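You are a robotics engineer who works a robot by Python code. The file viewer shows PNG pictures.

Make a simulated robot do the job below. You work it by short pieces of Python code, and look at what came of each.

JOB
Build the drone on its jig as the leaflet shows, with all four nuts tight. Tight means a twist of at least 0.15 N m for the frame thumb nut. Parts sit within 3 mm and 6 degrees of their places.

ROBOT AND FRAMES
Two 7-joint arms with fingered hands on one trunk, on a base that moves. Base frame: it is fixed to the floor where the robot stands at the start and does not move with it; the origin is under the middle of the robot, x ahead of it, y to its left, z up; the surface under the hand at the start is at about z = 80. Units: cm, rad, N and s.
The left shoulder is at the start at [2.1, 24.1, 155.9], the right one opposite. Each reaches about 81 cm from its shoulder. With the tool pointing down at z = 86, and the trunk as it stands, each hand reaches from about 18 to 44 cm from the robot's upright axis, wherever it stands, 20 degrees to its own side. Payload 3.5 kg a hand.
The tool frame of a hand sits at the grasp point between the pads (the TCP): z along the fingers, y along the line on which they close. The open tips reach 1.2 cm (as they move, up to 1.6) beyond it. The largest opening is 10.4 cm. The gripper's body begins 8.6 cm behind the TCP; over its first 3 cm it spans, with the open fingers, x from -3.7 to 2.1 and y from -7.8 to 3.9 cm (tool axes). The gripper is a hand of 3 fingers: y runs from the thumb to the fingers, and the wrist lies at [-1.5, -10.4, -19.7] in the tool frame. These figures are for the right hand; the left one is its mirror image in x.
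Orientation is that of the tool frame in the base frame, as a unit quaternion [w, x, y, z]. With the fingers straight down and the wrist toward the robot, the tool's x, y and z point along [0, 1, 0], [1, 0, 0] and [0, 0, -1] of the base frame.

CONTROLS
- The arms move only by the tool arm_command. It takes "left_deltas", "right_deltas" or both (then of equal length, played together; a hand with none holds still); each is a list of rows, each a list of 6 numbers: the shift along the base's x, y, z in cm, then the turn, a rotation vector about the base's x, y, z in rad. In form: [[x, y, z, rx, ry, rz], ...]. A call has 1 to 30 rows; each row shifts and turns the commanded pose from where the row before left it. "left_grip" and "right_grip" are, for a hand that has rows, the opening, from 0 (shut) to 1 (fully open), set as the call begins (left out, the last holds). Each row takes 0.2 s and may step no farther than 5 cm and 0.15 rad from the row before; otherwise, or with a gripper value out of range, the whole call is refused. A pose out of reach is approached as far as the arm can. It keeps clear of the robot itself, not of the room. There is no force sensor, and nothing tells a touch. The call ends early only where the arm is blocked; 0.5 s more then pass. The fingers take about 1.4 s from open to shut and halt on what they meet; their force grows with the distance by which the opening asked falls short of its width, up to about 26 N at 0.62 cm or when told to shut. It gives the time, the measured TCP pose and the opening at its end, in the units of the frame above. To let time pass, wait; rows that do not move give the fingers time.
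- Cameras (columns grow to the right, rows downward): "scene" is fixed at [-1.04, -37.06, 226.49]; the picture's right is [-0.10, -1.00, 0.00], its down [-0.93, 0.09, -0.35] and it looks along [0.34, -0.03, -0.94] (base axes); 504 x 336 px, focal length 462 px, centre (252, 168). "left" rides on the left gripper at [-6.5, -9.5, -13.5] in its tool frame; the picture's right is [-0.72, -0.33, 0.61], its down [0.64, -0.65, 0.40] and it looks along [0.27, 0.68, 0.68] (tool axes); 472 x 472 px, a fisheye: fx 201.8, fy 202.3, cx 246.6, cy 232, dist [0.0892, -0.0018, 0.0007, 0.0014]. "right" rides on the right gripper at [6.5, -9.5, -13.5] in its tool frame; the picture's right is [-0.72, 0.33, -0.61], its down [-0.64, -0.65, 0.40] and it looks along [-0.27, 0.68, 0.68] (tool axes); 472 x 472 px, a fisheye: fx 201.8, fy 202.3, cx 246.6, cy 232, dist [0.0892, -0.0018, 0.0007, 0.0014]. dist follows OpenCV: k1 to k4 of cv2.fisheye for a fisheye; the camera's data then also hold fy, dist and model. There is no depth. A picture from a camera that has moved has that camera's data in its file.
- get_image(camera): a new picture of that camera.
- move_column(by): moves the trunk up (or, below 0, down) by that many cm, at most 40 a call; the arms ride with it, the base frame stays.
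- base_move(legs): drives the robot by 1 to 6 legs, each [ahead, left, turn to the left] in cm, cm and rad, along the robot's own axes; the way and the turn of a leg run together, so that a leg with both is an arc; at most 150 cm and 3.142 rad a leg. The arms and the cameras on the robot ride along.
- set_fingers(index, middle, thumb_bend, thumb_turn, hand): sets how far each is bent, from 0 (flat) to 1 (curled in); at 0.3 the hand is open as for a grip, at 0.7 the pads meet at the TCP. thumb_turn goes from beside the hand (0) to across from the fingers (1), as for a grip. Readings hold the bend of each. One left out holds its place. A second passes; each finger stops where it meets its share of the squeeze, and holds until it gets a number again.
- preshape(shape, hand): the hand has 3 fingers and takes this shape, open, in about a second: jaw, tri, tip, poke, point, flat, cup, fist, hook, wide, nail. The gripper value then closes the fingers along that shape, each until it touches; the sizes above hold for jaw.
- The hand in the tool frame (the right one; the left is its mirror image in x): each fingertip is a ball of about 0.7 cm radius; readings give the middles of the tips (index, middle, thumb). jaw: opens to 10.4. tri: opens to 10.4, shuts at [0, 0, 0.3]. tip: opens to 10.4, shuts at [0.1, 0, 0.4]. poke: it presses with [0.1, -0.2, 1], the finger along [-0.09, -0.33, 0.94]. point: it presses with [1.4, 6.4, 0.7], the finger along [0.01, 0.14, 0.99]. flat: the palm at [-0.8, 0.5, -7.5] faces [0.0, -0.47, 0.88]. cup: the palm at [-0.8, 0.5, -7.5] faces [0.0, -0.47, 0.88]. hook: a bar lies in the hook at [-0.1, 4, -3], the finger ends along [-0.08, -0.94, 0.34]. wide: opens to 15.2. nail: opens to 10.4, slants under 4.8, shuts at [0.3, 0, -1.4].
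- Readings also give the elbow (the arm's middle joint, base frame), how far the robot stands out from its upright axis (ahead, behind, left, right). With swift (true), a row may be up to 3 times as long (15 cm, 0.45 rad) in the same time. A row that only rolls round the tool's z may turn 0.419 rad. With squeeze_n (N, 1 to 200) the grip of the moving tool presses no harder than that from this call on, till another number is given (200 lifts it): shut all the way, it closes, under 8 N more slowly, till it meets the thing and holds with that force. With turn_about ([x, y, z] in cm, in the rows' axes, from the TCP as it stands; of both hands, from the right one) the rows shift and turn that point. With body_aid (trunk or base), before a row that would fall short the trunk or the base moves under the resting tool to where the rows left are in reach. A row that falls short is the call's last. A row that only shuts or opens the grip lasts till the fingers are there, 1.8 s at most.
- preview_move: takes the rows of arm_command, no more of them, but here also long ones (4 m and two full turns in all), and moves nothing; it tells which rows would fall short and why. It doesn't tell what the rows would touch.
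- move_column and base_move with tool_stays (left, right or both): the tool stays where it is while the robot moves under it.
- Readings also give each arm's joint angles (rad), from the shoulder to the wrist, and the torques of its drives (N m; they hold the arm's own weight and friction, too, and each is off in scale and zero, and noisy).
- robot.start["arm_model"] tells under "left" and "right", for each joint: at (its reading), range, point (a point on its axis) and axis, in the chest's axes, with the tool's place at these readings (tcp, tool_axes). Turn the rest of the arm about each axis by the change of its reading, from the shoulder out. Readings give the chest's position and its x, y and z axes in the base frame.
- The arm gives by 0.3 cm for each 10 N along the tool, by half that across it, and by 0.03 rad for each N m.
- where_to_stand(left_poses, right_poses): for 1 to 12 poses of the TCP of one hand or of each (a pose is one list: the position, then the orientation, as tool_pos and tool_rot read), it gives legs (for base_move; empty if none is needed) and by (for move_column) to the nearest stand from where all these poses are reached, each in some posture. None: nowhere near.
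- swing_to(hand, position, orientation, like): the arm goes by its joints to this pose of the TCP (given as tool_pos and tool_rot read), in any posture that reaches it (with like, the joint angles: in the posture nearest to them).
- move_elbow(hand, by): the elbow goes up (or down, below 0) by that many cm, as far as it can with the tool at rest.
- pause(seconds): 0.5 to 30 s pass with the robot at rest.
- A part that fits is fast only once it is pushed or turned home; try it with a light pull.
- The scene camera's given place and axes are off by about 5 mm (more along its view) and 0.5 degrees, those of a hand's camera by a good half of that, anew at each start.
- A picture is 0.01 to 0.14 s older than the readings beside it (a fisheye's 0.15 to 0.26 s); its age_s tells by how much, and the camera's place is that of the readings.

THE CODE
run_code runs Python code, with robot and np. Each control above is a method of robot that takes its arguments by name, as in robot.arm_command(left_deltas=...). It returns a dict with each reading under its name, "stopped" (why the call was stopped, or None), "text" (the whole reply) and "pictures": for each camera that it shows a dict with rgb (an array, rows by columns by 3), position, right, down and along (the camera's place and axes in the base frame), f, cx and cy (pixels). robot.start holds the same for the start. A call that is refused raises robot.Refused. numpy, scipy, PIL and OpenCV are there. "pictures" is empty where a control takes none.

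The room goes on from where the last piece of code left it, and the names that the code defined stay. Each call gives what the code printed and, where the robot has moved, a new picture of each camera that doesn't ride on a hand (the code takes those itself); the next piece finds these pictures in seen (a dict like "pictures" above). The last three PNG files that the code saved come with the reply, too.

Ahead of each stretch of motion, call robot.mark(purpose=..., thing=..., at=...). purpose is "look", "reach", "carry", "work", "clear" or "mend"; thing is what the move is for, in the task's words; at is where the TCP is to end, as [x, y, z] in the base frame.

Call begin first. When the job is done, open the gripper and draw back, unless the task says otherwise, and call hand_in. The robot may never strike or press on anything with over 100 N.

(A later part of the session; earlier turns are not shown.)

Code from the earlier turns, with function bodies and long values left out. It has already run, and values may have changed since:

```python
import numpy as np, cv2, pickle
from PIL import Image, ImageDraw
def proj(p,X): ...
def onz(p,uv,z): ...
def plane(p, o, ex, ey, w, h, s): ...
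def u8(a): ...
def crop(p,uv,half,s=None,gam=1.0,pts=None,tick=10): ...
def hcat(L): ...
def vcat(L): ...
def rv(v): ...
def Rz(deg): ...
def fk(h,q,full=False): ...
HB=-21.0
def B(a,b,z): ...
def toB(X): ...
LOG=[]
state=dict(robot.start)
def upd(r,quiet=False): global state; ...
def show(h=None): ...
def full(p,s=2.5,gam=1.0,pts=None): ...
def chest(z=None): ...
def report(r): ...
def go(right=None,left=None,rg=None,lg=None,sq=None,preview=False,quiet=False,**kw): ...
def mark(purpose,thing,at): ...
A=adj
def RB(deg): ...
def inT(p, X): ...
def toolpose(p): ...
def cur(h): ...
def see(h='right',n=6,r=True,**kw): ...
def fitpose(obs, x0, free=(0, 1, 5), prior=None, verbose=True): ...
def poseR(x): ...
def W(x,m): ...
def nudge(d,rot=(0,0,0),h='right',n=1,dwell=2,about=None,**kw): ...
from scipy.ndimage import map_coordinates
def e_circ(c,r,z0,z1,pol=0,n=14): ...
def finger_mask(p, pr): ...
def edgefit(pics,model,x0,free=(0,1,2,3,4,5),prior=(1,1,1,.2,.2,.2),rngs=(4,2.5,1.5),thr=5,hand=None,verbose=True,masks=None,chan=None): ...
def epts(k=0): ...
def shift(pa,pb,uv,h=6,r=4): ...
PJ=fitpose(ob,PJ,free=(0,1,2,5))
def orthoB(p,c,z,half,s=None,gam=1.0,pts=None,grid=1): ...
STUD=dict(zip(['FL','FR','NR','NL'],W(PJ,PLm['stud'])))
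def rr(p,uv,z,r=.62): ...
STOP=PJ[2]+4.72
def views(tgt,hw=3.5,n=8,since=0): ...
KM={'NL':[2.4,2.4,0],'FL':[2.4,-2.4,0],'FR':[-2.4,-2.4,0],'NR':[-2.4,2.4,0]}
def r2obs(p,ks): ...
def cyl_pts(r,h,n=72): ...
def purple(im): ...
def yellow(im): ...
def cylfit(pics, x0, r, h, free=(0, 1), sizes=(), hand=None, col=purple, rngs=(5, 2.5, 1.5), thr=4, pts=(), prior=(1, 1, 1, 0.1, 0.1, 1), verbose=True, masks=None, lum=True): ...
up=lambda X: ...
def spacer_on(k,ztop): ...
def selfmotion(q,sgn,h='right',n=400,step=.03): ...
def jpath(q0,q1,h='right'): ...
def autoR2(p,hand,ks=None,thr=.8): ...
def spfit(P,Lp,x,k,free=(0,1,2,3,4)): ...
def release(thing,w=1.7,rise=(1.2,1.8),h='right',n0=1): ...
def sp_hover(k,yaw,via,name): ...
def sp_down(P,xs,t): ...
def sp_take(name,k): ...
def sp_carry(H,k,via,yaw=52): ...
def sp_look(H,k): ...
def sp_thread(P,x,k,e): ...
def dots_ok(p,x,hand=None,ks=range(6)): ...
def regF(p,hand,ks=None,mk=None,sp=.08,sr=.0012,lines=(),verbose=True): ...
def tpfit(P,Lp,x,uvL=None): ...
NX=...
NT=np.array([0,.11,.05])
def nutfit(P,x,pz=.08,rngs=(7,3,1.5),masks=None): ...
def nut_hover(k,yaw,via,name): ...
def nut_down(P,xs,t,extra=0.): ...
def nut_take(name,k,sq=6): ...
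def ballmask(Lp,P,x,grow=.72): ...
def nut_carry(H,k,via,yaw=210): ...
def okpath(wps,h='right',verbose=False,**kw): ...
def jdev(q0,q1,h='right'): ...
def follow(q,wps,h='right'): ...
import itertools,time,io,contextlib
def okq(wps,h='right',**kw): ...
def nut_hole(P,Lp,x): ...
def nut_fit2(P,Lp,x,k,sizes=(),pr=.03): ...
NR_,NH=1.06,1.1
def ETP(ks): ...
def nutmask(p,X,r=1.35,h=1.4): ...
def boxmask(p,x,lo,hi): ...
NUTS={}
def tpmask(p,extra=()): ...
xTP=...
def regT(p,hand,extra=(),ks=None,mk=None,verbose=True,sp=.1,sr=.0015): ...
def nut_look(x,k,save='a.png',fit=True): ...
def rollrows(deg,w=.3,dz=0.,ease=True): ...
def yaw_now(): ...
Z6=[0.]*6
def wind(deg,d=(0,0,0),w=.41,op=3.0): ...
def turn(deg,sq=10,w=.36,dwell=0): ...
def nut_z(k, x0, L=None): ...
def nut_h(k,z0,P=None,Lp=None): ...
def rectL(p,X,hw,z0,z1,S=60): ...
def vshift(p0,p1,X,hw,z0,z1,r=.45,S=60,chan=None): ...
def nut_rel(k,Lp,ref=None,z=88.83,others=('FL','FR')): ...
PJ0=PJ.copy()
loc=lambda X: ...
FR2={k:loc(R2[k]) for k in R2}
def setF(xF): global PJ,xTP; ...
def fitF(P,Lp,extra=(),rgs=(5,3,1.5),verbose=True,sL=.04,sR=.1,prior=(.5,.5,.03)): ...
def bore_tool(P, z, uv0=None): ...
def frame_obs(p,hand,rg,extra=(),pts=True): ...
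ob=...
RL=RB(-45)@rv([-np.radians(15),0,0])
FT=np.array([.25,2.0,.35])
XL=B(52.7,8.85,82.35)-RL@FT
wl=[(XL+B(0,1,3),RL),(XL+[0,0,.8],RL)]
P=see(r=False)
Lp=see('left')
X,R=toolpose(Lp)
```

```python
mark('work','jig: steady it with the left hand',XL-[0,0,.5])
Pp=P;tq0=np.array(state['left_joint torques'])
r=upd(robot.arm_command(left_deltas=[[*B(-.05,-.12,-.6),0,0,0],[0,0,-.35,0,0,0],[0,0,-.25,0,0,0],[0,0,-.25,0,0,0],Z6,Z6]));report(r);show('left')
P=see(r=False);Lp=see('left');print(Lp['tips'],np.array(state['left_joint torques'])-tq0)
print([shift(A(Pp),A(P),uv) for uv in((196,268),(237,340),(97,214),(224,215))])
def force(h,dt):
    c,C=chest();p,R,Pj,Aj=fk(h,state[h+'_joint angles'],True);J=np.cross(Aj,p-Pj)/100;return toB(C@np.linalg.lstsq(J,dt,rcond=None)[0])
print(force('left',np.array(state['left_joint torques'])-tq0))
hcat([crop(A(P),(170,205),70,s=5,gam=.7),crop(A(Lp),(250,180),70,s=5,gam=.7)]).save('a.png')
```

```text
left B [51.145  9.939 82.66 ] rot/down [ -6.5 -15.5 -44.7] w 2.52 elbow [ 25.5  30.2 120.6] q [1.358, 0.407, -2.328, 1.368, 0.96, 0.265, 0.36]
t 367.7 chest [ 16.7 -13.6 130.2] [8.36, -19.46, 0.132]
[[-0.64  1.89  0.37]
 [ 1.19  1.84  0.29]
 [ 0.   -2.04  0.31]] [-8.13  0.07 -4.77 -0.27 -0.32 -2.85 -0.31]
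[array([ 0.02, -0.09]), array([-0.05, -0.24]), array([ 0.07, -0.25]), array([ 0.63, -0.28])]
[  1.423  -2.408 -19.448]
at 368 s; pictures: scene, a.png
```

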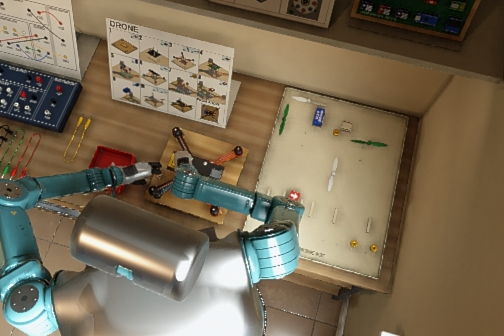

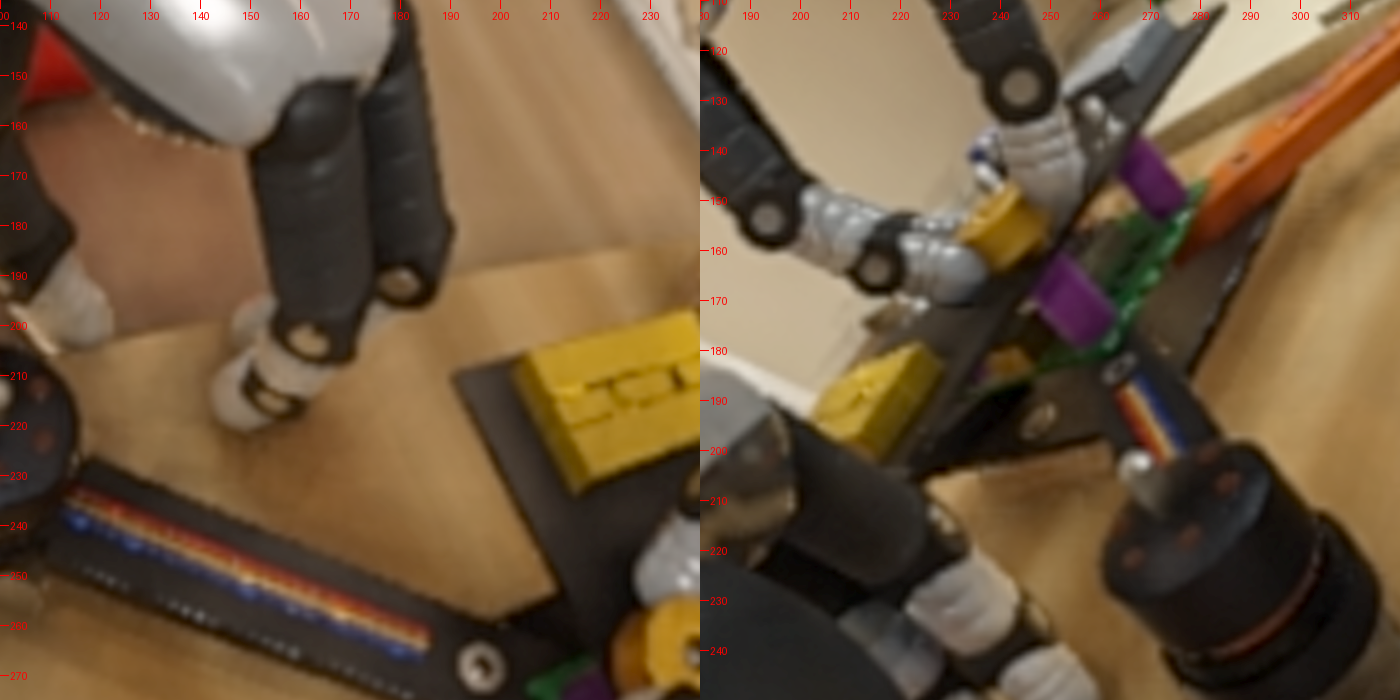

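```python
def wind_to(yaw,k,z,dz=0.,op=3.1,w=.38):
    rows=[Z6]+([[0.,0.,float(dz),0.,0.,0.]] if abs(dz)>.08 else [])+rollrows(yaw-yaw_now(),w)+[Z6]
    if 'every row' not in robot.preview_move(right_deltas=rows)['text']:print('wind not in reach');return None
    r=upd(robot.arm_command(right_deltas=rows,right_grip=op/10.4));report(r)
    if r['stopped']:return None
    P=see(r=False);Lp=see('left',r=False);t,x,n=bore_tool(P,z);return P,Lp,t,n
def turn_to(yaw,t,sq=10,w=.33,tz=-.15):
    X,R=cur('right');d=R@(t-[0,.03,tz]);d[:2]*=(np.linalg.norm(d[:2])>.1);d[2]*=abs(d[2])>.1
    if np.linalg.norm(d)>0:nudge(d*.9,dwell=0)
    rows=[Z6]+rollrows(yaw-yaw_now(),w)
    r=upd(robot.arm_command(right_deltas=rows,right_grip=0.,squeeze_n=sq));report(r);return not(r['stopped'] or 'out of reach' in r['text']) and state['right_width']>.9
mark('work','first thumb nut: turn clockwise',cur('right')[0])
Pp=P;P,Lp,t,n=wind_to(205,'NL',88.55);print(t,n,toB(cur('right')[0]))
fitF(None,Lp,rgs=(4,2),sL=.3,prior=(.01,.01,.001)) if 0 else 0
def sideview(Lp,k,hw=2.0,S=70,z0=84,z1=90.2):return Image.fromarray(u8(255*(np.clip(rectL(Lp,STUD[k],hw,z0,z1,S),0,255)/255)**.6))
hcat([crop(A(P),(235,268),31,gam=.7,s=7,pts=list(cylfit.last[0][1])),sideview(Lp,'NL'),crop(A(Lp),(245,160),31,gam=.6,s=7)]).save('a.png')
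```

```text
[-0.557 -0.314  0.162] 22 [53.676 -1.081 88.712]
at 372 s; pictures: scene, a.png
```

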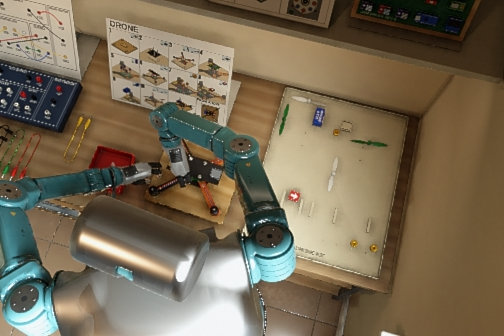

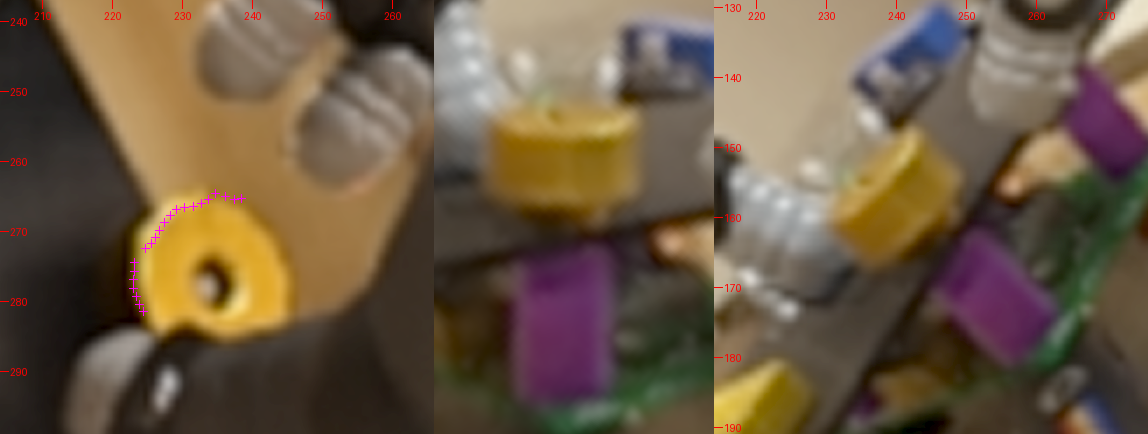

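```python
def bore_tool(P,z,uv0=None):
    a=A(P);X,R=toolpose(P);c=np.r_[X[:2],z];S=20;h=2.6
    im=plane(a,c-h*R[:,0]*[1,1,0]-h*R[:,1]*[1,1,0],R[:,0]*[1,1,0],R[:,1]*[1,1,0],2*h,2*h,S).astype(np.float32);Y=(im[...,0]+im[...,1])/2-im[...,2]
    Y=np.clip(Y/np.percentile(Y,97),0,1)**2;g=np.hypot(*np.mgrid[-30:31,-30:31])/S
    K=((g>.42)&(g<1.)).astype(np.float32);K=K/K.sum()-.35*(g<.28)/(g<.28).sum()-.5*((g>1.12)&(g<1.4))/((g>1.12)&(g<1.4)).sum()
    m=cv2.filter2D(Y,-1,K.astype(np.float32));j,i=np.unravel_index(m.argmax(),m.shape);Xn=c+(i/S-h)*R[:,0]*[1,1,0]+(j/S-h)*R[:,1]*[1,1,0]
    mod=e_circ((0,0),1.04,0,0,-1,36)+e_circ((0,0),.34,0,0,1,14)
    x=edgefit([P],mod,up(Xn),free=(0,1),hand=None,masks=[finger_mask(P,P)&(yellow(P['rgb'].astype(float))<45).astype(np.uint8)],rngs=(2,1.5),chan=(.5,.5,-1),verbose=False,prior=(.2,)*6)
    return inT(P,x[:3]),x,len(edgefit.last[0][1])
ims=[]
for p,z in((P,88.55),(LOG[201],88.6),(LOG[203],88.58),(LOG[207],88.55),(LOG[218],88.55)):
    if p['cam']!='right':continue
    t,x,n=bore_tool(p,z);print(p['i'],t,n);ims.append(crop(A(p),(235,270),24,gam=.7,s=6,pts=epts()+[x[:3]]))
hcat(ims).save('a.png')
```

```text
226 [-0.06  -0.786  0.161] 37
201 [ 0.127 -0.224 -0.177] 39
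203 [ 0.178 -0.277 -0.135] 45
207 [ 0.632 -0.195 -0.286] 46
218 [-0.034  0.033 -0.135] 33
at 372 s; pictures: a.png
```

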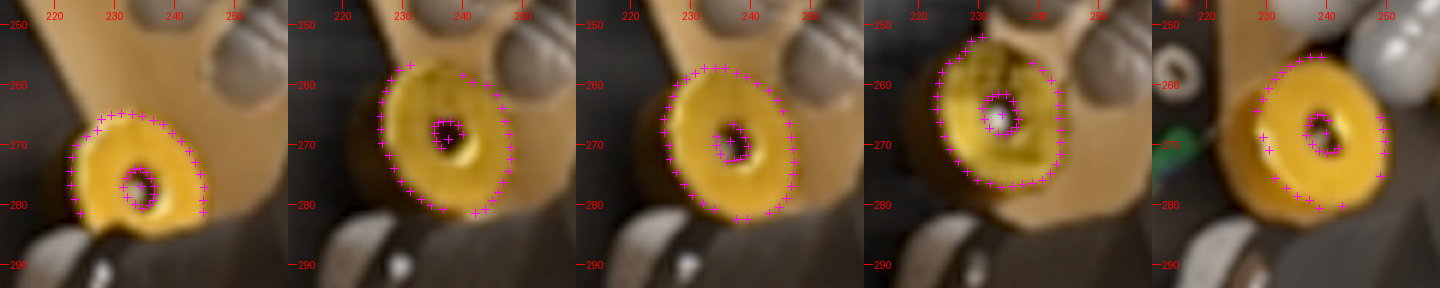

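```python
t,x,n=bore_tool(P,88.55);X,R=toolpose(P);nudge(R@(t-[0,.03,-.15]))
P=see(r=False);Lp=see('left',r=False);t,x,n=bore_tool(P,88.55);print(t,n,toB(cur('right')[0]));La=Lp;Pa=P
if abs(t[:2]).max()<.35:
    ok=turn_to(10,t);print(ok,state['right_width'],toB(cur('right')[0]),state['right_joint torques'])
    P=see(r=False);Lb=see('left',r=False);Pb=P
    if ok:P,Lp,t,n=wind_to(205,'NL',88.55);print(t,n,toB(cur('right')[0]))
hcat([sideview(l,'NL',1.8,z0=85.5,z1=89.8,S=90) for l in(La,Lb,Lp)]).save('a.png')
hcat([crop(A(p),(235,268),24,gam=.7,s=7) for p in(Pa,Pb,P)]).save('b.png')
print(vshift(La,Lp,STUD['NL'],.8,87.2,89,r=.3,S=100),vshift(La,Lp,STUD['NL'],.9,84.3,86.9,r=.3,S=100))
```

```text
[ 0.133 -0.109 -0.246] 50 [54.203 -0.723 88.304]
True 0.98 [54.336 -0.662 88.26 ] [10.04, 0.32, 4.83, 1.87, -0.95, -0.25, 0.01]
[-0.084 -0.023 -0.335] 44 [54.48  -0.85  88.214]
[-0.09   0.01   0.875] [-0.02   0.03   0.943]
at 382 s; pictures: scene, a.png, b.png
```

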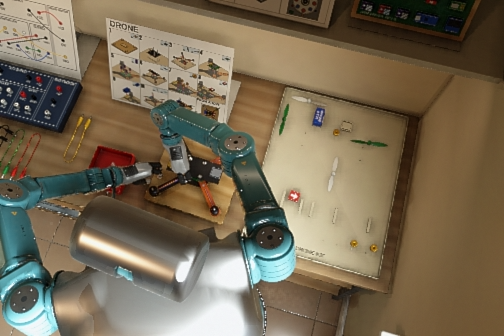

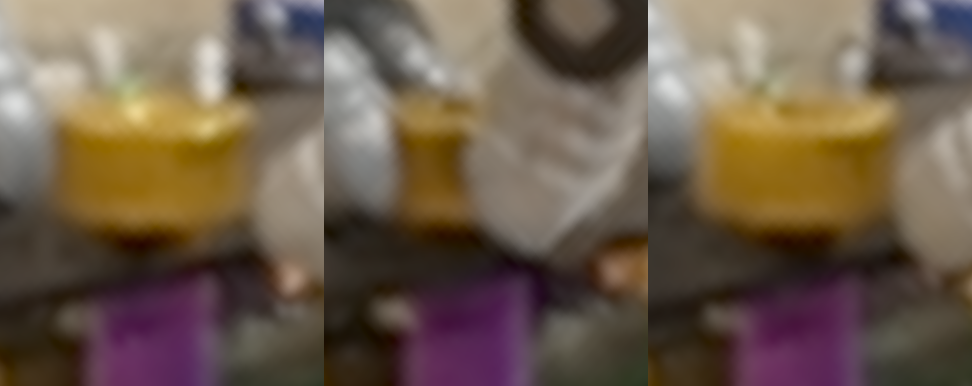

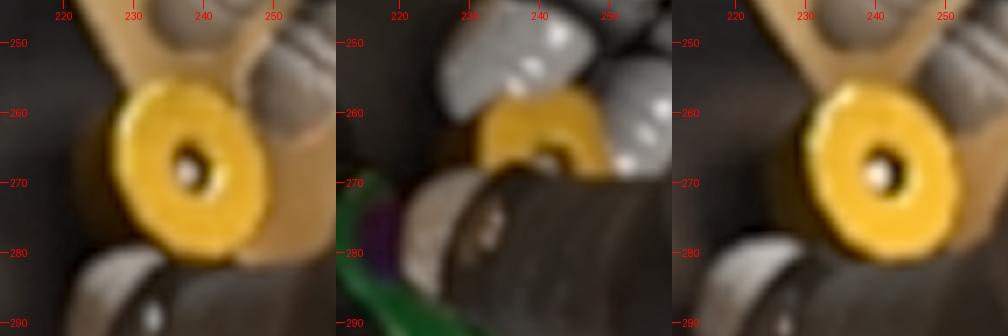

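```python
def phase(P,x,verbose=True,rr_=(.85,1.25)):
    a=A(P);th=np.radians(np.arange(0,360,2.));rs=np.arange(rr_[0],rr_[1],.01);D=np.c_[np.cos(th+np.radians(HB)),np.sin(th+np.radians(HB)),0*th]
    uv=proj(a,x[:3]+D[:,None]*rs[None,:,None]);im=a['rgb']@np.array([.5,.5,-1.]);V=map_coordinates(im,[uv[...,1],uv[...,0]],order=3)
    hi=V[:,:5].mean(1);lo=V[:,-5:].mean(1);w=np.clip(hi-lo,0,None);r=rs[0]+np.clip((V-lo[:,None])/(w[:,None]+1e-6),-.3,1.3).sum(1)*.01
    w=(w>.45*np.percentile(w,85))*1.
    for it in range(4):
        M=np.c_[np.ones_like(th),*[f(k*th) for k in(1,2,3,4,12) for f in(np.cos,np.sin)]];c=np.linalg.solve(M.T@(M*w[:,None])+1e-2*np.eye(11)*(np.arange(11)>0),M.T@(w*r));e=r-M@c;w=w*(abs(e)<max(.03,2.2*np.sqrt((w*e*e).sum()/w.sum())))
    ph=np.degrees(np.arctan2(c[-1],c[-2]))/12%30;amp=np.hypot(*c[-2:]);sd=np.sqrt((w*e*e).sum()/w.sum())
    if verbose:print(P['i'],'phase %.1f amp %.3f sd %.3f n %d'%(ph,amp,sd,w.sum()))
    return ph,amp
for p,z in((LOG[194],88.75),(LOG[199],88.7),(LOG[201],88.6),(LOG[203],88.58),(LOG[207],88.55),(LOG[218],88.55),(LOG[226],88.55),(Pa,88.55),(P,88.55)):
    t_,x_,n=bore_tool(p,z);phase(p,x_)
def topview(p,z=88.55):
    t_,x_,n=bore_tool(p,z);return orthoB(p,toB(x_[:3])[:2],z,1.5,s=110,grid=5)
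hcat([topview(p) for p in(LOG[218],LOG[226],Pa,P)]).save('a.png')
```

```text
194 phase 16.7 amp 0.002 sd 0.008 n 168
199 phase 9.5 amp 0.005 sd 0.005 n 147
201 phase 19.3 amp 0.006 sd 0.005 n 108
203 phase 7.1 amp 0.006 sd 0.005 n 104
207 phase 6.7 amp 0.006 sd 0.006 n 110
218 phase 10.4 amp 0.005 sd 0.007 n 157
226 phase 1.4 amp 0.004 sd 0.006 n 132
228 phase 8.6 amp 0.003 sd 0.004 n 163
232 phase 18.2 amp 0.003 sd 0.006 n 180
at 382 s; pictures: a.png
```

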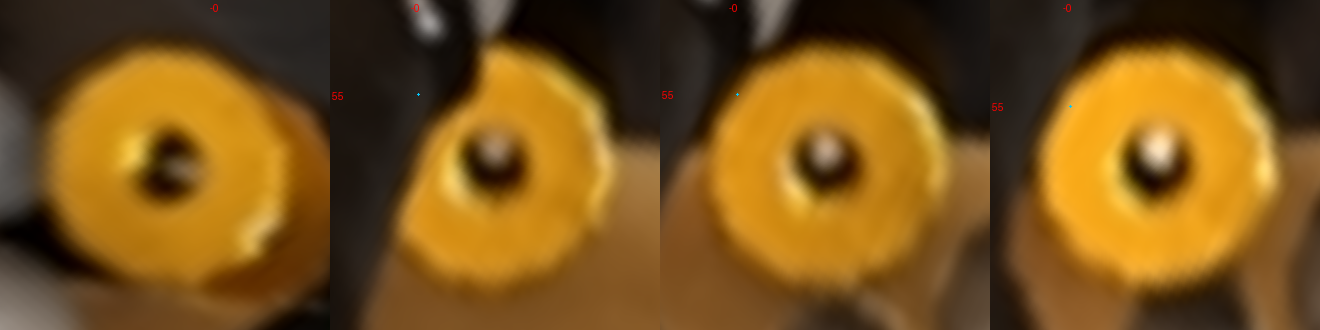

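```python
def open_look(z,op=3.1,n=12):
    r=upd(robot.arm_command(right_deltas=[Z6]*2,right_grip=op/10.4));P=see(r=False,n=n);Lp=see('left',r=False);t,x,m=bore_tool(P,z);return P,Lp,t,x
P=see(r=False,n=16);t,x,n=bore_tool(P,88.55);phase(P,x);print(t);P0_=P;L0_=Lp
ok=turn_to(205-67,t,sq=18,w=.2);print(ok,state['right_width'],state['right_fingertips'],toB(cur('right')[0]),yaw_now());Pg=see(r=False)
P,Lp,t,x=open_look(88.55);print(t);phase(P,x);P1_=P
print(vshift(L0_,Lp,STUD['NL'],.5,87.2,89,r=.3,S=100),vshift(L0_,Lp,STUD['NL'],.9,84.3,86.9,r=.3,S=100))
hcat([topview(P0_),topview(P1_),crop(A(Pg),(235,268),24,gam=.7,s=7),sideview(Lp,'NL',1.8,z0=85.5,z1=89.8,S=78)]).save('a.png')
```

```text
234 phase 18.3 amp 0.003 sd 0.006 n 180
[-0.082 -0.021 -0.335]
False 0.63 [[0.91, 0.85, 0.47], [-0.86, 0.56, 0.21], [-0.43, -1.08, 0.19]] [54.551 -0.718 88.42 ] 138.07171273826847
[ 0.117 -0.12  -0.159]
236 phase 8.5 amp 0.004 sd 0.007 n 121
[-0.3    0.24   0.687] [ 0.11  -0.03   0.814]
at 387 s; pictures: scene, a.png
```

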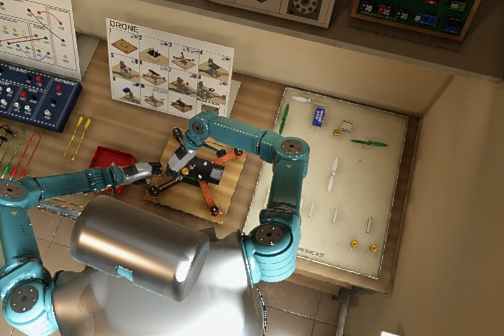

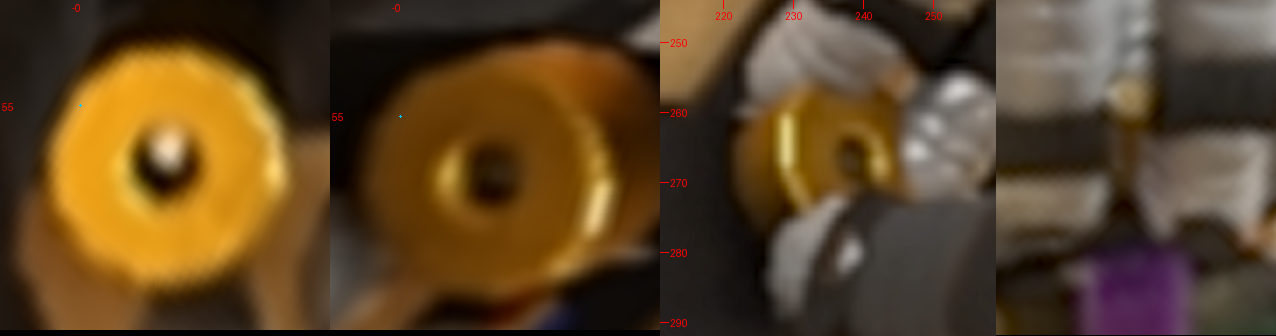

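```python
X,R=toolpose(P);nudge(R@(t-[0,.03,-.25])*.9,dwell=0)
r=upd(robot.arm_command(right_deltas=[Z6]*2,right_grip=0.,squeeze_n=12));rec=[]
def rd():
    p=see(r=False);rec.append(p);print('%.1f'%yaw_now(),state['right_width'],state['right_fingertips'],state['right_bend'],toB(cur('right')[0]).round(2),state['right_joint torques'])
rd()
for i in range(3):
    nudge([0,0,0],rot=(0,0,np.radians(-12)),n=2,dwell=1);rd()
hcat([crop(A(p),(238,266),24,gam=.7,s=7) for p in rec]).save('a.png')
```

```text
138.3 1.04 [[0.93, 0.93, 0.29], [-0.97, 1.11, 0.27], [0.16, -1.09, 0.2]] [0.69, 0.68, 0.66, 1.0] [54.61 -0.96 88.33] [15.4, 1.55, 7.2, 1.1, 0.18, 0.42, 0.05]
126.0 0.71 [[0.87, 0.87, 0.37], [-0.89, 1.06, 0.42], [0.16, -1.09, 0.2]] [0.69, 0.67, 0.67, 1.0] [54.56 -0.92 88.27] [15.7, 1.99, 7.38, 0.64, -0.11, 0.48, -0.07]
113.9 0.53 [[0.91, 0.74, 0.41], [-0.89, 1.06, 0.42], [0.15, -1.0, 0.29]] [0.69, 0.67, 0.68, 1.0] [54.5  -1.01 88.3 ] [15.33, 1.88, 8.57, 0.84, -0.21, 1.09, -0.14]
102.1 0.49 [[0.91, 0.74, 0.41], [-0.95, 1.0, 0.34], [0.17, -1.1, 0.32]] [0.69, 0.68, 0.68, 1.0] [54.53 -0.93 88.35] [15.27, 3.3, 8.53, 0.83, -0.46, 0.84, -0.05]
at 392 s; pictures: scene, a.png
```

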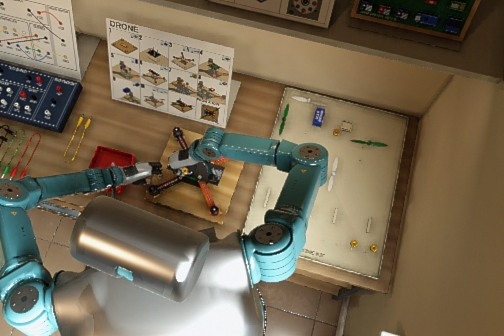

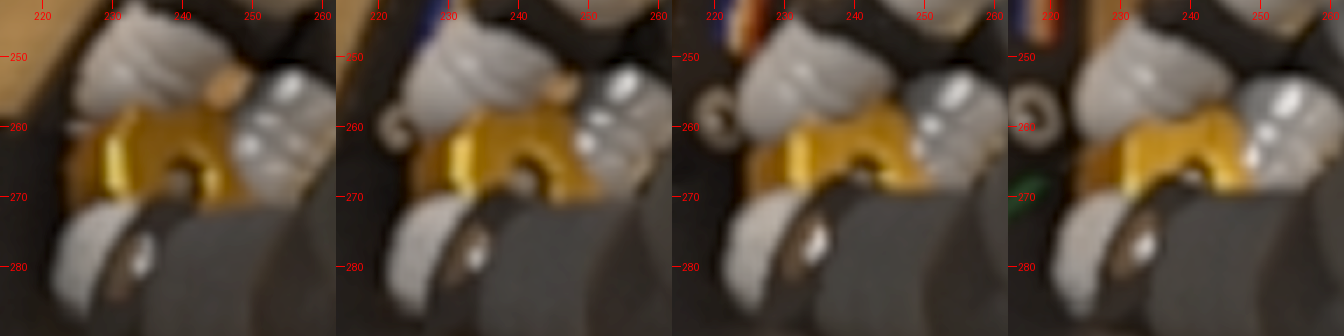

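```python
show()
print({k:toB(v).round(2) for k,v in STUD.items()},NH,STOP,{k:toB(v).round(2) for k,v in NX.items()} if isinstance(NX,dict) else NX)
```

```text
left B [51.164  9.807 82.65 ] rot/down [ -6.2 -15.5 -44.6] w 2.55 elbow [ 26.5  29.6 120.5] q [1.354, 0.401, -2.328, 1.36, 0.96, 0.267, 0.361]
right B [54.579 -0.986 88.35 ] rot/down [  0.   -0.2 102.1] w 0.49 elbow [ 56.1 -37.9 115.6] q [1.012, 0.644, -1.475, 1.691, 1.222, -0.73, -0.3]
t 391.7 chest [ 16.5 -13.8 130.2] [8.36, -19.46, 0.132]
{'FL': array([59.37, -1.33, 83.56]), 'FR': array([59.1 , -6.12, 83.56]), 'NR': array([54.31, -5.85, 83.56]), 'NL': array([54.58, -1.06, 83.56])} 1.1 88.28112369425932 {'N1': array([ 83.22, -44.59,  81.6 ,   0.  ,   0.  ,   0.  ]), 'N2': array([ 42. , -48.5,  81.5,   0. ,   0. ,   0. ]), 'N3': array([ 47.38, -57.95,  81.5 ,   0.  ,   0.  ,   0.  ]), 'N4': array([ 47.6 , -64.25,  81.5 ,   0.  ,   0.  ,   0.  ])}
at 392 s; pictures: none, as the robot has not moved
```

```python
r=robot.get_image(camera='right');print([k for k in r.keys()]);print(r['text'])
def tq(n=10,h='right'):
    L=[]
    for i in range(n):
        r=robot.get_image(camera='left');k=[k for k in r if 'torque' in k and h in k];L.append(r[k[0]])
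    L=np.array(L,float);return L.mean(0),L.std(0)
try:print(tq())
except Exception as e:print(e)
P=see(r=False);Lp=see('left',r=False)
hcat([crop(A(P),(230,270),45,gam=.7,s=8),sideview(Lp,'NL',hw=3,S=100)]).save('a.png')
```

```text
['stopped', 'text', 'taken', 'pictures']
taken
list index out of range
at 392 s; pictures: a.png
```

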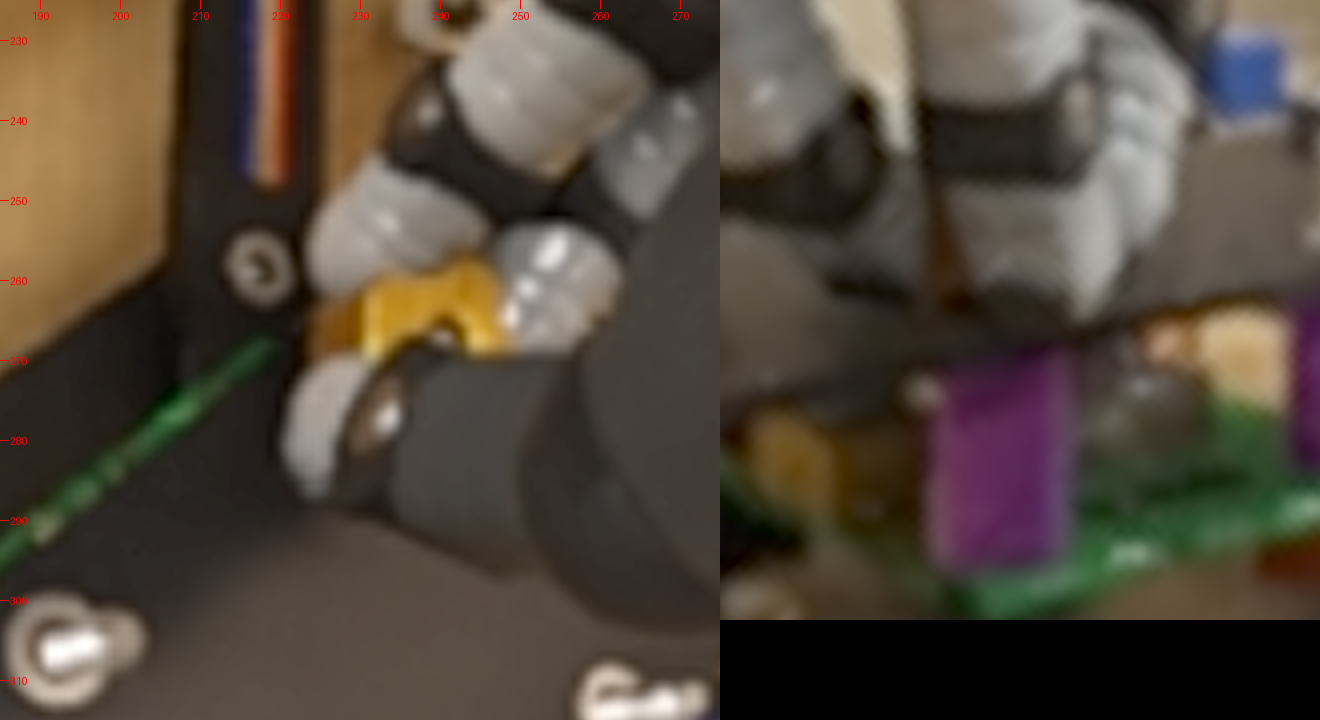

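```python
t0=np.array(state['right_joint torques'])
mark('clear','NL nut',cur('right')[0])
P,Lp,t,x=open_look(88.55)
t1=np.array(state['right_joint torques']);print(t0-t1,t,toB(x[:3]),state['right_fingertips'])
def wrench(h,dt):
    c,C=chest();p,R,Pj,Aj=fk(h,state[h+'_joint angles'],True);J=np.c_[np.cross(Aj,p-Pj)/100,Aj]
    w=np.array([1,1,1,1,4,4,4.]);f=np.linalg.lstsq(J*w[:,None],dt*w,rcond=None)[0];return toB(C@f[:3]).round(2),toB(C@f[3:]).round(3)
print(wrench('right',t0-t1))
for i in range(220,len(LOG)):
    p=LOG[i]
    if p['cam']=='right' and p['tips'][0][1]>1.9:
        t_,x_,n=bore_tool(p,88.55);R=Rz(-HB)@toolpose(p)[1];print('yaw %.0f'%np.degrees(np.arctan2(R[1,1],R[0,1])),end=' ');phase(p,x_)
hcat([topview(P),sideview(Lp,'NL',hw=3,S=100)]).save('a.png')
```

```text
[ 1.71  1.24  1.74 -0.53 -0.5   0.54 -0.05] [-0.016  0.128 -0.146] [54.565 -0.728 88.55 ] [[0.92, 2.18, 0.47], [-0.82, 2.19, 0.39], [0.0, -2.26, 0.36]]
(array([ 2.01, -1.54,  2.37]), array([ 0.523, -0.292, -0.313]))
yaw -155 226 phase 1.4 amp 0.004 sd 0.006 n 132
yaw -155 228 phase 8.6 amp 0.003 sd 0.004 n 163
yaw -155 232 phase 18.2 amp 0.003 sd 0.006 n 180
yaw -155 234 phase 18.3 amp 0.003 sd 0.006 n 180
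yaw 138 236 phase 8.5 amp 0.004 sd 0.007 n 121
yaw 102 244 phase 16.1 amp 0.002 sd 0.007 n 157
at 393 s; pictures: scene, a.png
```

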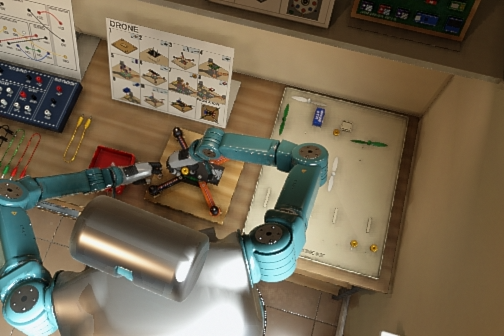

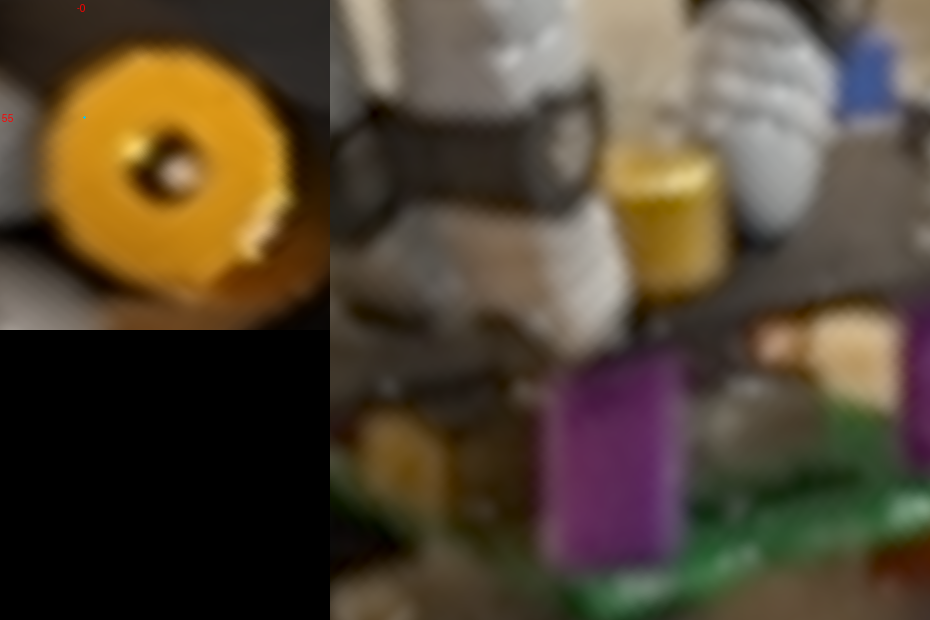

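```python
for i in range(3):
    r=robot.preview_move(right_deltas=[Z6]);print({k:v for k,v in r.items() if k not in('pictures','text')})
print(r['text'])
print(state['right_joint torques'])
print([m for m in dir(robot) if not m.startswith('_')])
```

```text
{'stopped': None, 'every row is in reach': '', 'right fingertips at the last pose, as now bent (base frame)': [[50.0, -18.2, 87.8], [51.7, -18.4, 87.9], [50.2, -22.6, 88.1]]}
{'stopped': None, 'every row is in reach': '', 'right fingertips at the last pose, as now bent (base frame)': [[50.0, -18.2, 87.8], [51.7, -18.4, 87.9], [50.2, -22.6, 88.1]]}
{'stopped': None, 'every row is in reach': '', 'right fingertips at the last pose, as now bent (base frame)': [[50.0, -18.2, 87.8], [51.7, -18.4, 87.9], [50.2, -22.6, 88.1]]}
every row is in reach
right fingertips at the last pose, as now bent (base frame): [[50.0, -18.2, 87.8], [51.7, -18.4, 87.9], [50.2, -22.6, 88.1]]
[13.56, 2.06, 6.79, 1.36, 0.04, 0.3, 0.0]
['Refused', 'start']
at 393 s; pictures: scene
```

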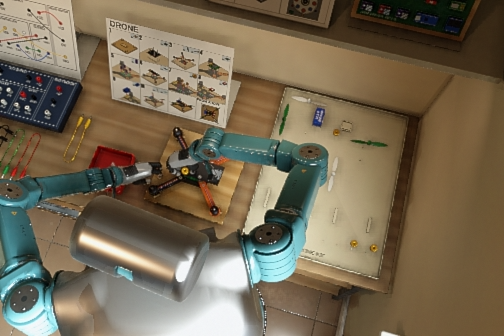

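```python
def tq(n=6,h='right'):
    L=[upd(robot.pause(seconds=.5))[h+'_joint torques'] for i in range(n)];return np.array(L)
L0=tq(6);print(L0,L0.mean(0).round(2),L0.std(0).round(3))
```

```text
[[13.53  2.71  7.19  1.72  0.05  0.32  0.01]
 [13.58  2.32  7.13  1.53  0.1   0.34  0.  ]
 [13.7   2.06  7.18  1.62  0.08  0.38 -0.01]
 [13.63  2.1   6.94  1.57  0.05  0.38  0.  ]
 [13.59  2.05  7.24  1.41  0.07  0.39 -0.02]
 [13.71  2.2   7.08  1.74  0.09  0.37  0.02]] [13.62  2.24  7.13  1.6   0.07  0.36  0.  ] [0.065 0.23  0.097 0.113 0.019 0.025 0.013]
at 396 s; pictures: scene
```

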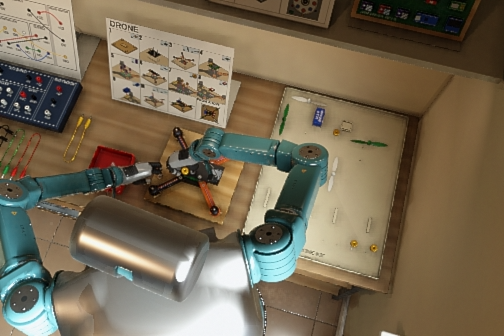

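```python
def wrench(h,dt,sd=(.15,.15,.15,.15,.025,.025,.02),q=None,verbose=True):
    c,C=chest();p,R,Pj,Aj=fk(h,state[h+'_joint angles'] if q is None else q,True);J=np.c_[np.cross(Aj,p-Pj)/100,Aj]
    w=1/np.array(sd);Jw=J*w[:,None];pri=np.diag([1/30.]*3+[1/.3,1/.3,1/.5])
    Cv=np.linalg.inv(Jw.T@Jw+pri@pri);f=Cv@Jw.T@(dt*w)
    if verbose:print('F',toB(C@f[:3]).round(1),'M',toB(C@f[3:]).round(3),'sd',np.sqrt(np.diag(Cv)).round(3),'res',(dt-J@f).round(2))
    wrench.J=J;return toB(C@f[:3]),toB(C@f[3:])
wrench('right',t0-L0.mean(0));print(wrench.J.round(3))
```

```text
F [ 2.7 -0.1  1.2] M [ 0.275 -0.15  -0.202] sd [0.665 0.406 0.433 0.081 0.128 0.079] res [-0.04  0.04  0.01  0.06 -0.    0.    0.  ]
[[ 0.394  0.     0.402  0.    -1.     0.   ]
 [ 0.146 -0.549 -0.091 -0.529  0.    -0.849]
 [ 0.309  0.098  0.357  0.68  -0.599 -0.423]
 [-0.268  0.282  0.171  0.476 -0.078  0.876]
 [-0.15   0.088  0.026  0.474  0.862 -0.181]
 [ 0.111  0.165  0.103  0.858 -0.498 -0.124]
 [-0.031  0.022  0.007  0.22   0.576 -0.787]]
at 396 s; pictures: none, as the robot has not moved
```

```python
ims=[]
for i in range(206,len(LOG)):
    p=LOG[i]
    if p['cam']=='right':
        X,R=toolpose(p);Rb=Rz(-HB)@R;print(i,'yaw %.0f'%(np.degrees(np.arctan2(Rb[1,1],Rb[0,1]))%360),toB(X).round(2),p['tips'].tolist())
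        if i>=224:
            I=crop(A(p),(238,268),26,gam=.7,s=5,tick=100);ImageDraw.Draw(I).text((5,5),str(i),fill=(255,0,0));ims.append(I)
vcat([hcat(ims[i:i+5]) for i in range(0,len(ims),5)]).save('a.png')
```

```text
207 yaw 245 [53.13 -0.91 88.27] [[0.69, 2.45, 0.42], [-0.9, 2.19, 0.44], [-0.03, -2.29, 0.29]]
209 yaw 244 [53.64 -1.04 88.26] [[0.91, 2.19, 0.41], [-0.94, 2.15, 0.44], [-0.21, -2.22, 0.26]]
211 yaw 245 [53.49 -1.02 88.23] [[0.9, 2.17, 0.4], [-0.77, 2.19, 0.36], [-0.05, -2.3, 0.27]]
213 yaw 4 [53.68 -0.98 88.19] [[0.81, 0.28, 0.4], [-0.79, 0.29, 0.28], [0.04, -0.35, 0.26]]
216 yaw 100 [57.22  0.68 91.17] [[0.89, 2.25, 0.42], [-0.78, 2.32, 0.41], [-0.04, -2.43, 0.26]]
218 yaw 100 [57.18  0.44 88.42] [[0.89, 2.25, 0.42], [-0.78, 2.32, 0.41], [-0.04, -2.43, 0.26]]
220 yaw 25 [54.1  -1.19 88.61] [[0.99, 1.65, 0.36], [-0.9, 1.43, 0.44], [0.06, -1.35, 0.25]]
222 yaw 25 [54.06 -1.09 88.58] [[0.96, 1.53, 0.37], [-0.82, 1.48, 0.43], [0.05, -1.43, 0.31]]
224 yaw 25 [54.03 -1.12 88.61] [[0.96, 1.53, 0.37], [-0.82, 1.48, 0.43], [-0.04, -1.26, 0.2]]
226 yaw 205 [53.68 -1.08 88.71] [[0.83, 2.27, 0.25], [-0.88, 2.24, 0.35], [-0.08, -2.5, 0.42]]
228 yaw 205 [54.2  -0.72 88.3 ] [[0.83, 2.27, 0.25], [-0.88, 2.24, 0.35], [-0.16, -2.05, 0.17]]
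230 yaw 10 [54.35 -0.69 88.3 ] [[0.83, 0.96, 0.33], [-0.89, 1.12, 0.25], [0.2, -1.13, 0.3]]
232 yaw 205 [54.48 -0.85 88.21] [[0.84, 2.33, 0.38], [-0.89, 2.33, 0.42], [0.27, -2.25, 0.28]]
234 yaw 205 [54.48 -0.85 88.21] [[0.84, 2.33, 0.38], [-0.89, 2.33, 0.42], [0.27, -2.25, 0.28]]
235 yaw 138 [54.56 -0.7  88.32] [[0.91, 0.85, 0.47], [-0.86, 0.56, 0.21], [-0.43, -1.08, 0.19]]
236 yaw 138 [54.55 -0.7  88.39] [[0.95, 2.35, 0.35], [-0.89, 2.16, 0.4], [-0.17, -2.3, 0.25]]
238 yaw 138 [54.61 -0.96 88.33] [[0.93, 0.93, 0.29], [-0.97, 1.11, 0.27], [0.16, -1.09, 0.2]]
239 yaw 126 [54.56 -0.92 88.27] [[0.87, 0.87, 0.37], [-0.89, 1.06, 0.42], [0.16, -1.09, 0.2]]
240 yaw 114 [54.5  -1.01 88.3 ] [[0.91, 0.74, 0.41], [-0.89, 1.06, 0.42], [0.15, -1.0, 0.29]]
241 yaw 102 [54.53 -0.93 88.35] [[0.91, 0.74, 0.41], [-0.95, 1.0, 0.34], [0.17, -1.1, 0.32]]
242 yaw 102 [54.53 -0.93 88.35] [[0.91, 0.74, 0.41], [-0.95, 1.0, 0.34], [0.17, -1.1, 0.32]]
244 yaw 102 [54.58 -0.86 88.4 ] [[0.92, 2.18, 0.47], [-0.82, 2.19, 0.39], [0.0, -2.26, 0.36]]
at 396 s; pictures: a.png
```

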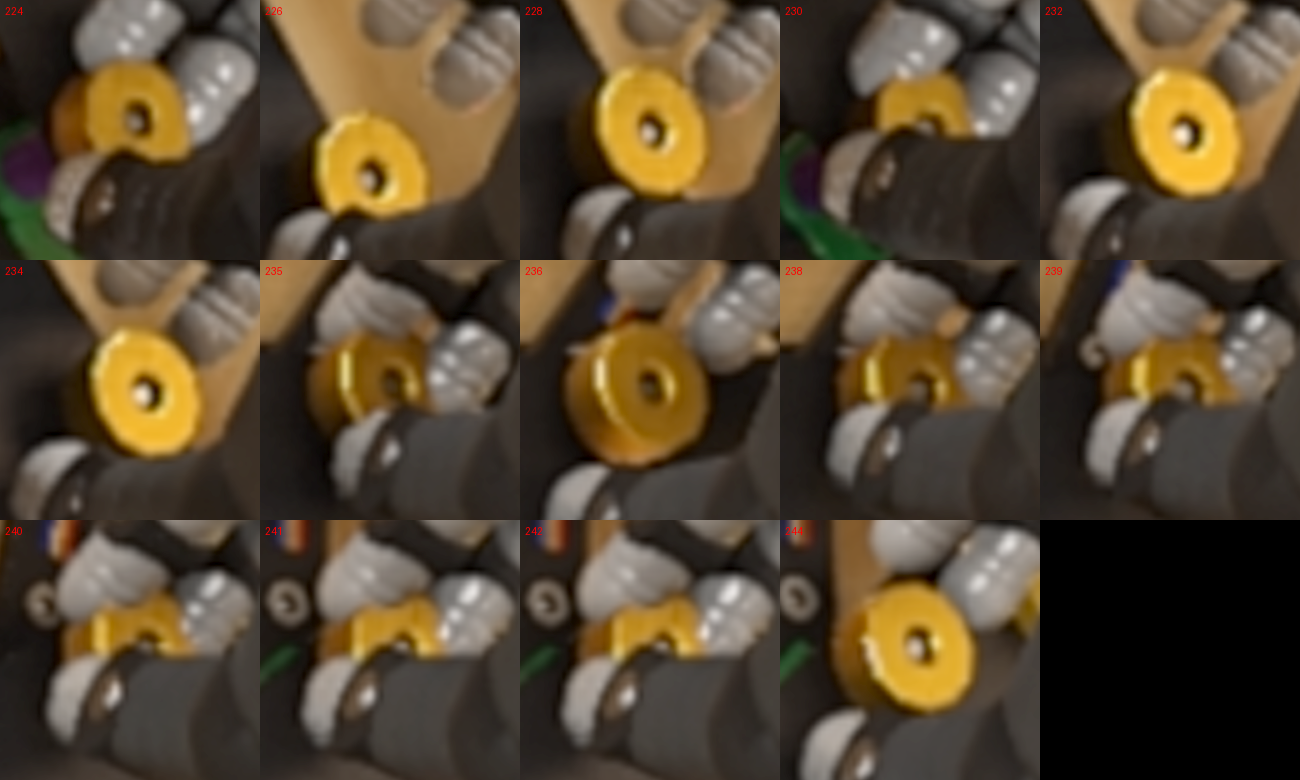

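```python
X,R=cur('right');print(toB(X),NT)
def nut_path(k,yaw,via):
    Rg=RB(yaw);G=NX[k][:3]-Rg@NT;return via+[(G+[0,0,6.],Rg),(G+[0,0,2.1],Rg)],G
via=[(X+[0,0,2.5],RB(100)),(X+B(2,-9,4),RB(50)),(B(58,-33,91),RB(25))]
wp,G=nut_path('N3',10,via);print(okpath(wp+[(G,RB(10))],verbose=True,v=4.5,w=.14,blend=2.5))
```

```text
[54.52  -0.945 88.4  ] [0.   0.11 0.05]
21 ['every row is in reach']
True
at 396 s; pictures: scene
```

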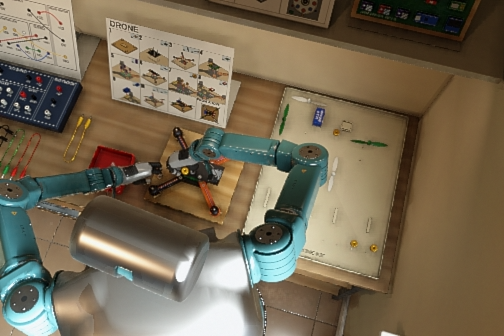

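```python
NT=np.array([0,.11,-.22])
for k in('N1','N3','N4'):NX[k][2]=81.8
via=[(X+[0,0,3.4],RB(98)),(X+B(2,-9,4.5),RB(50)),(B(57,-33,91),RB(25))]
wp,G=nut_path('N3',10,via)
if okpath(wp+[(G,RB(10))],v=4.5,w=.14,blend=2.5):
    P,xs,t=nut_hover('N3',10,via,'second frame thumb nut');show('right')
    hcat([orthoB(P,toB(xs[:3])[:2],81.8,4,s=80,pts=[xs[:3]]),crop(A(P),(235,265),70,gam=.8,s=4.5)]).save('a.png')
```

```text
right B [ 47.357 -57.99   83.48 ] rot/down [ 0.4 -0.3 10. ] w 3.01 elbow [ 43.1 -61.2 130.5] q [0.267, 1.682, -1.97, 1.868, -1.199, -0.89, 2.988]
t 401.7 chest [ 16.5 -13.8 130.1] [8.36, -19.46, 0.132]
reg 246 4 med 0.21 [-0.166  0.005 -0.07 ] [-0.013  0.047  0.03 ]
B [ 47.482 -57.735  81.757] lean [0. 0.] r 1.060 h 1.10 n [48] med 0.15
in tool [0.192 0.309 1.613] [ 2.29  2.25 -2.4 ]
right B [ 47.357 -57.99   83.48 ] rot/down [ 0.4 -0.3 10. ] w 3.01 elbow [ 43.1 -61.2 130.5] q [0.267, 1.682, -1.97, 1.868, -1.199, -0.89, 2.988]
t 401.7 chest [ 16.5 -13.8 130.1] [8.36, -19.46, 0.132]
at 402 s; pictures: scene, a.png
```

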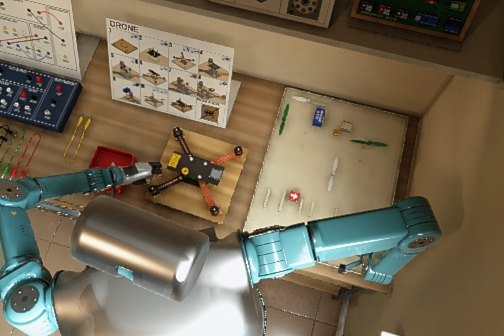

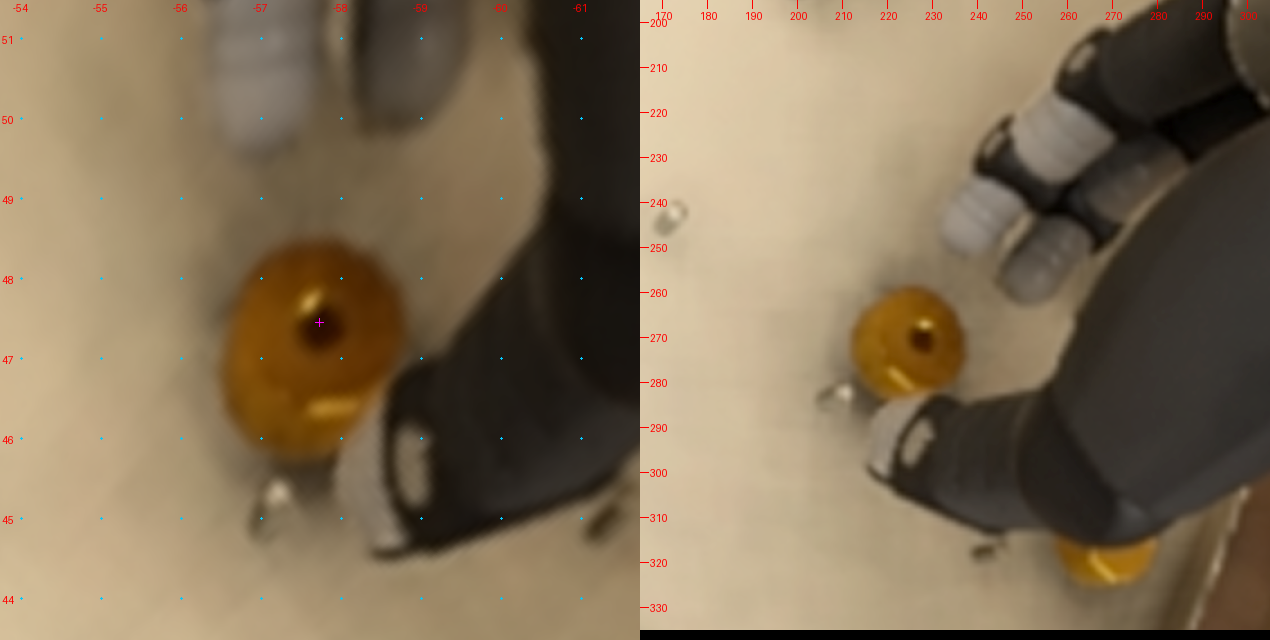

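```python
ids=views(B(46,-57.4,81),hw=2,n=10)
vcat([hcat([orthoB(LOG[i],(46.3,-57.5),z,2.2,s=70) for i in ids[:4]]) for z in(80.45,81.2)]).save('a.png')
for y in(20,25,30,35):
    Rg=RB(y);G=xs[:3]-Rg@NT;print(y,okq([(G+[0,0,1.2],Rg),(G,Rg),(G+[0,0,1.6],Rg)]))
```

```text
(np.float64(17.0), 167, 'r', [45.0, -50.0, 96.0])
(np.float64(17.6), 164, 'r', [45.0, -50.0, 97.0])
(np.float64(20.4), 178, 'r', [32.0, -51.0, 94.0])
(np.float64(21.2), 157, 'r', [32.0, -55.0, 97.0])
(np.float64(21.5), 179, 'r', [32.0, -51.0, 96.0])
(np.float64(22.0), 154, 'r', [32.0, -55.0, 97.0])
(np.float64(22.1), 176, 'r', [31.0, -51.0, 96.0])
(np.float64(32.6), 52, 'r', [74.0, -47.0, 95.0])
(np.float64(33.9), 51, 'r', [73.0, -47.0, 98.0])
(np.float64(34.0), 53, 'r', [74.0, -47.0, 98.0])
20 True
25 True
30 True
35 False
at 402 s; pictures: scene, a.png
```

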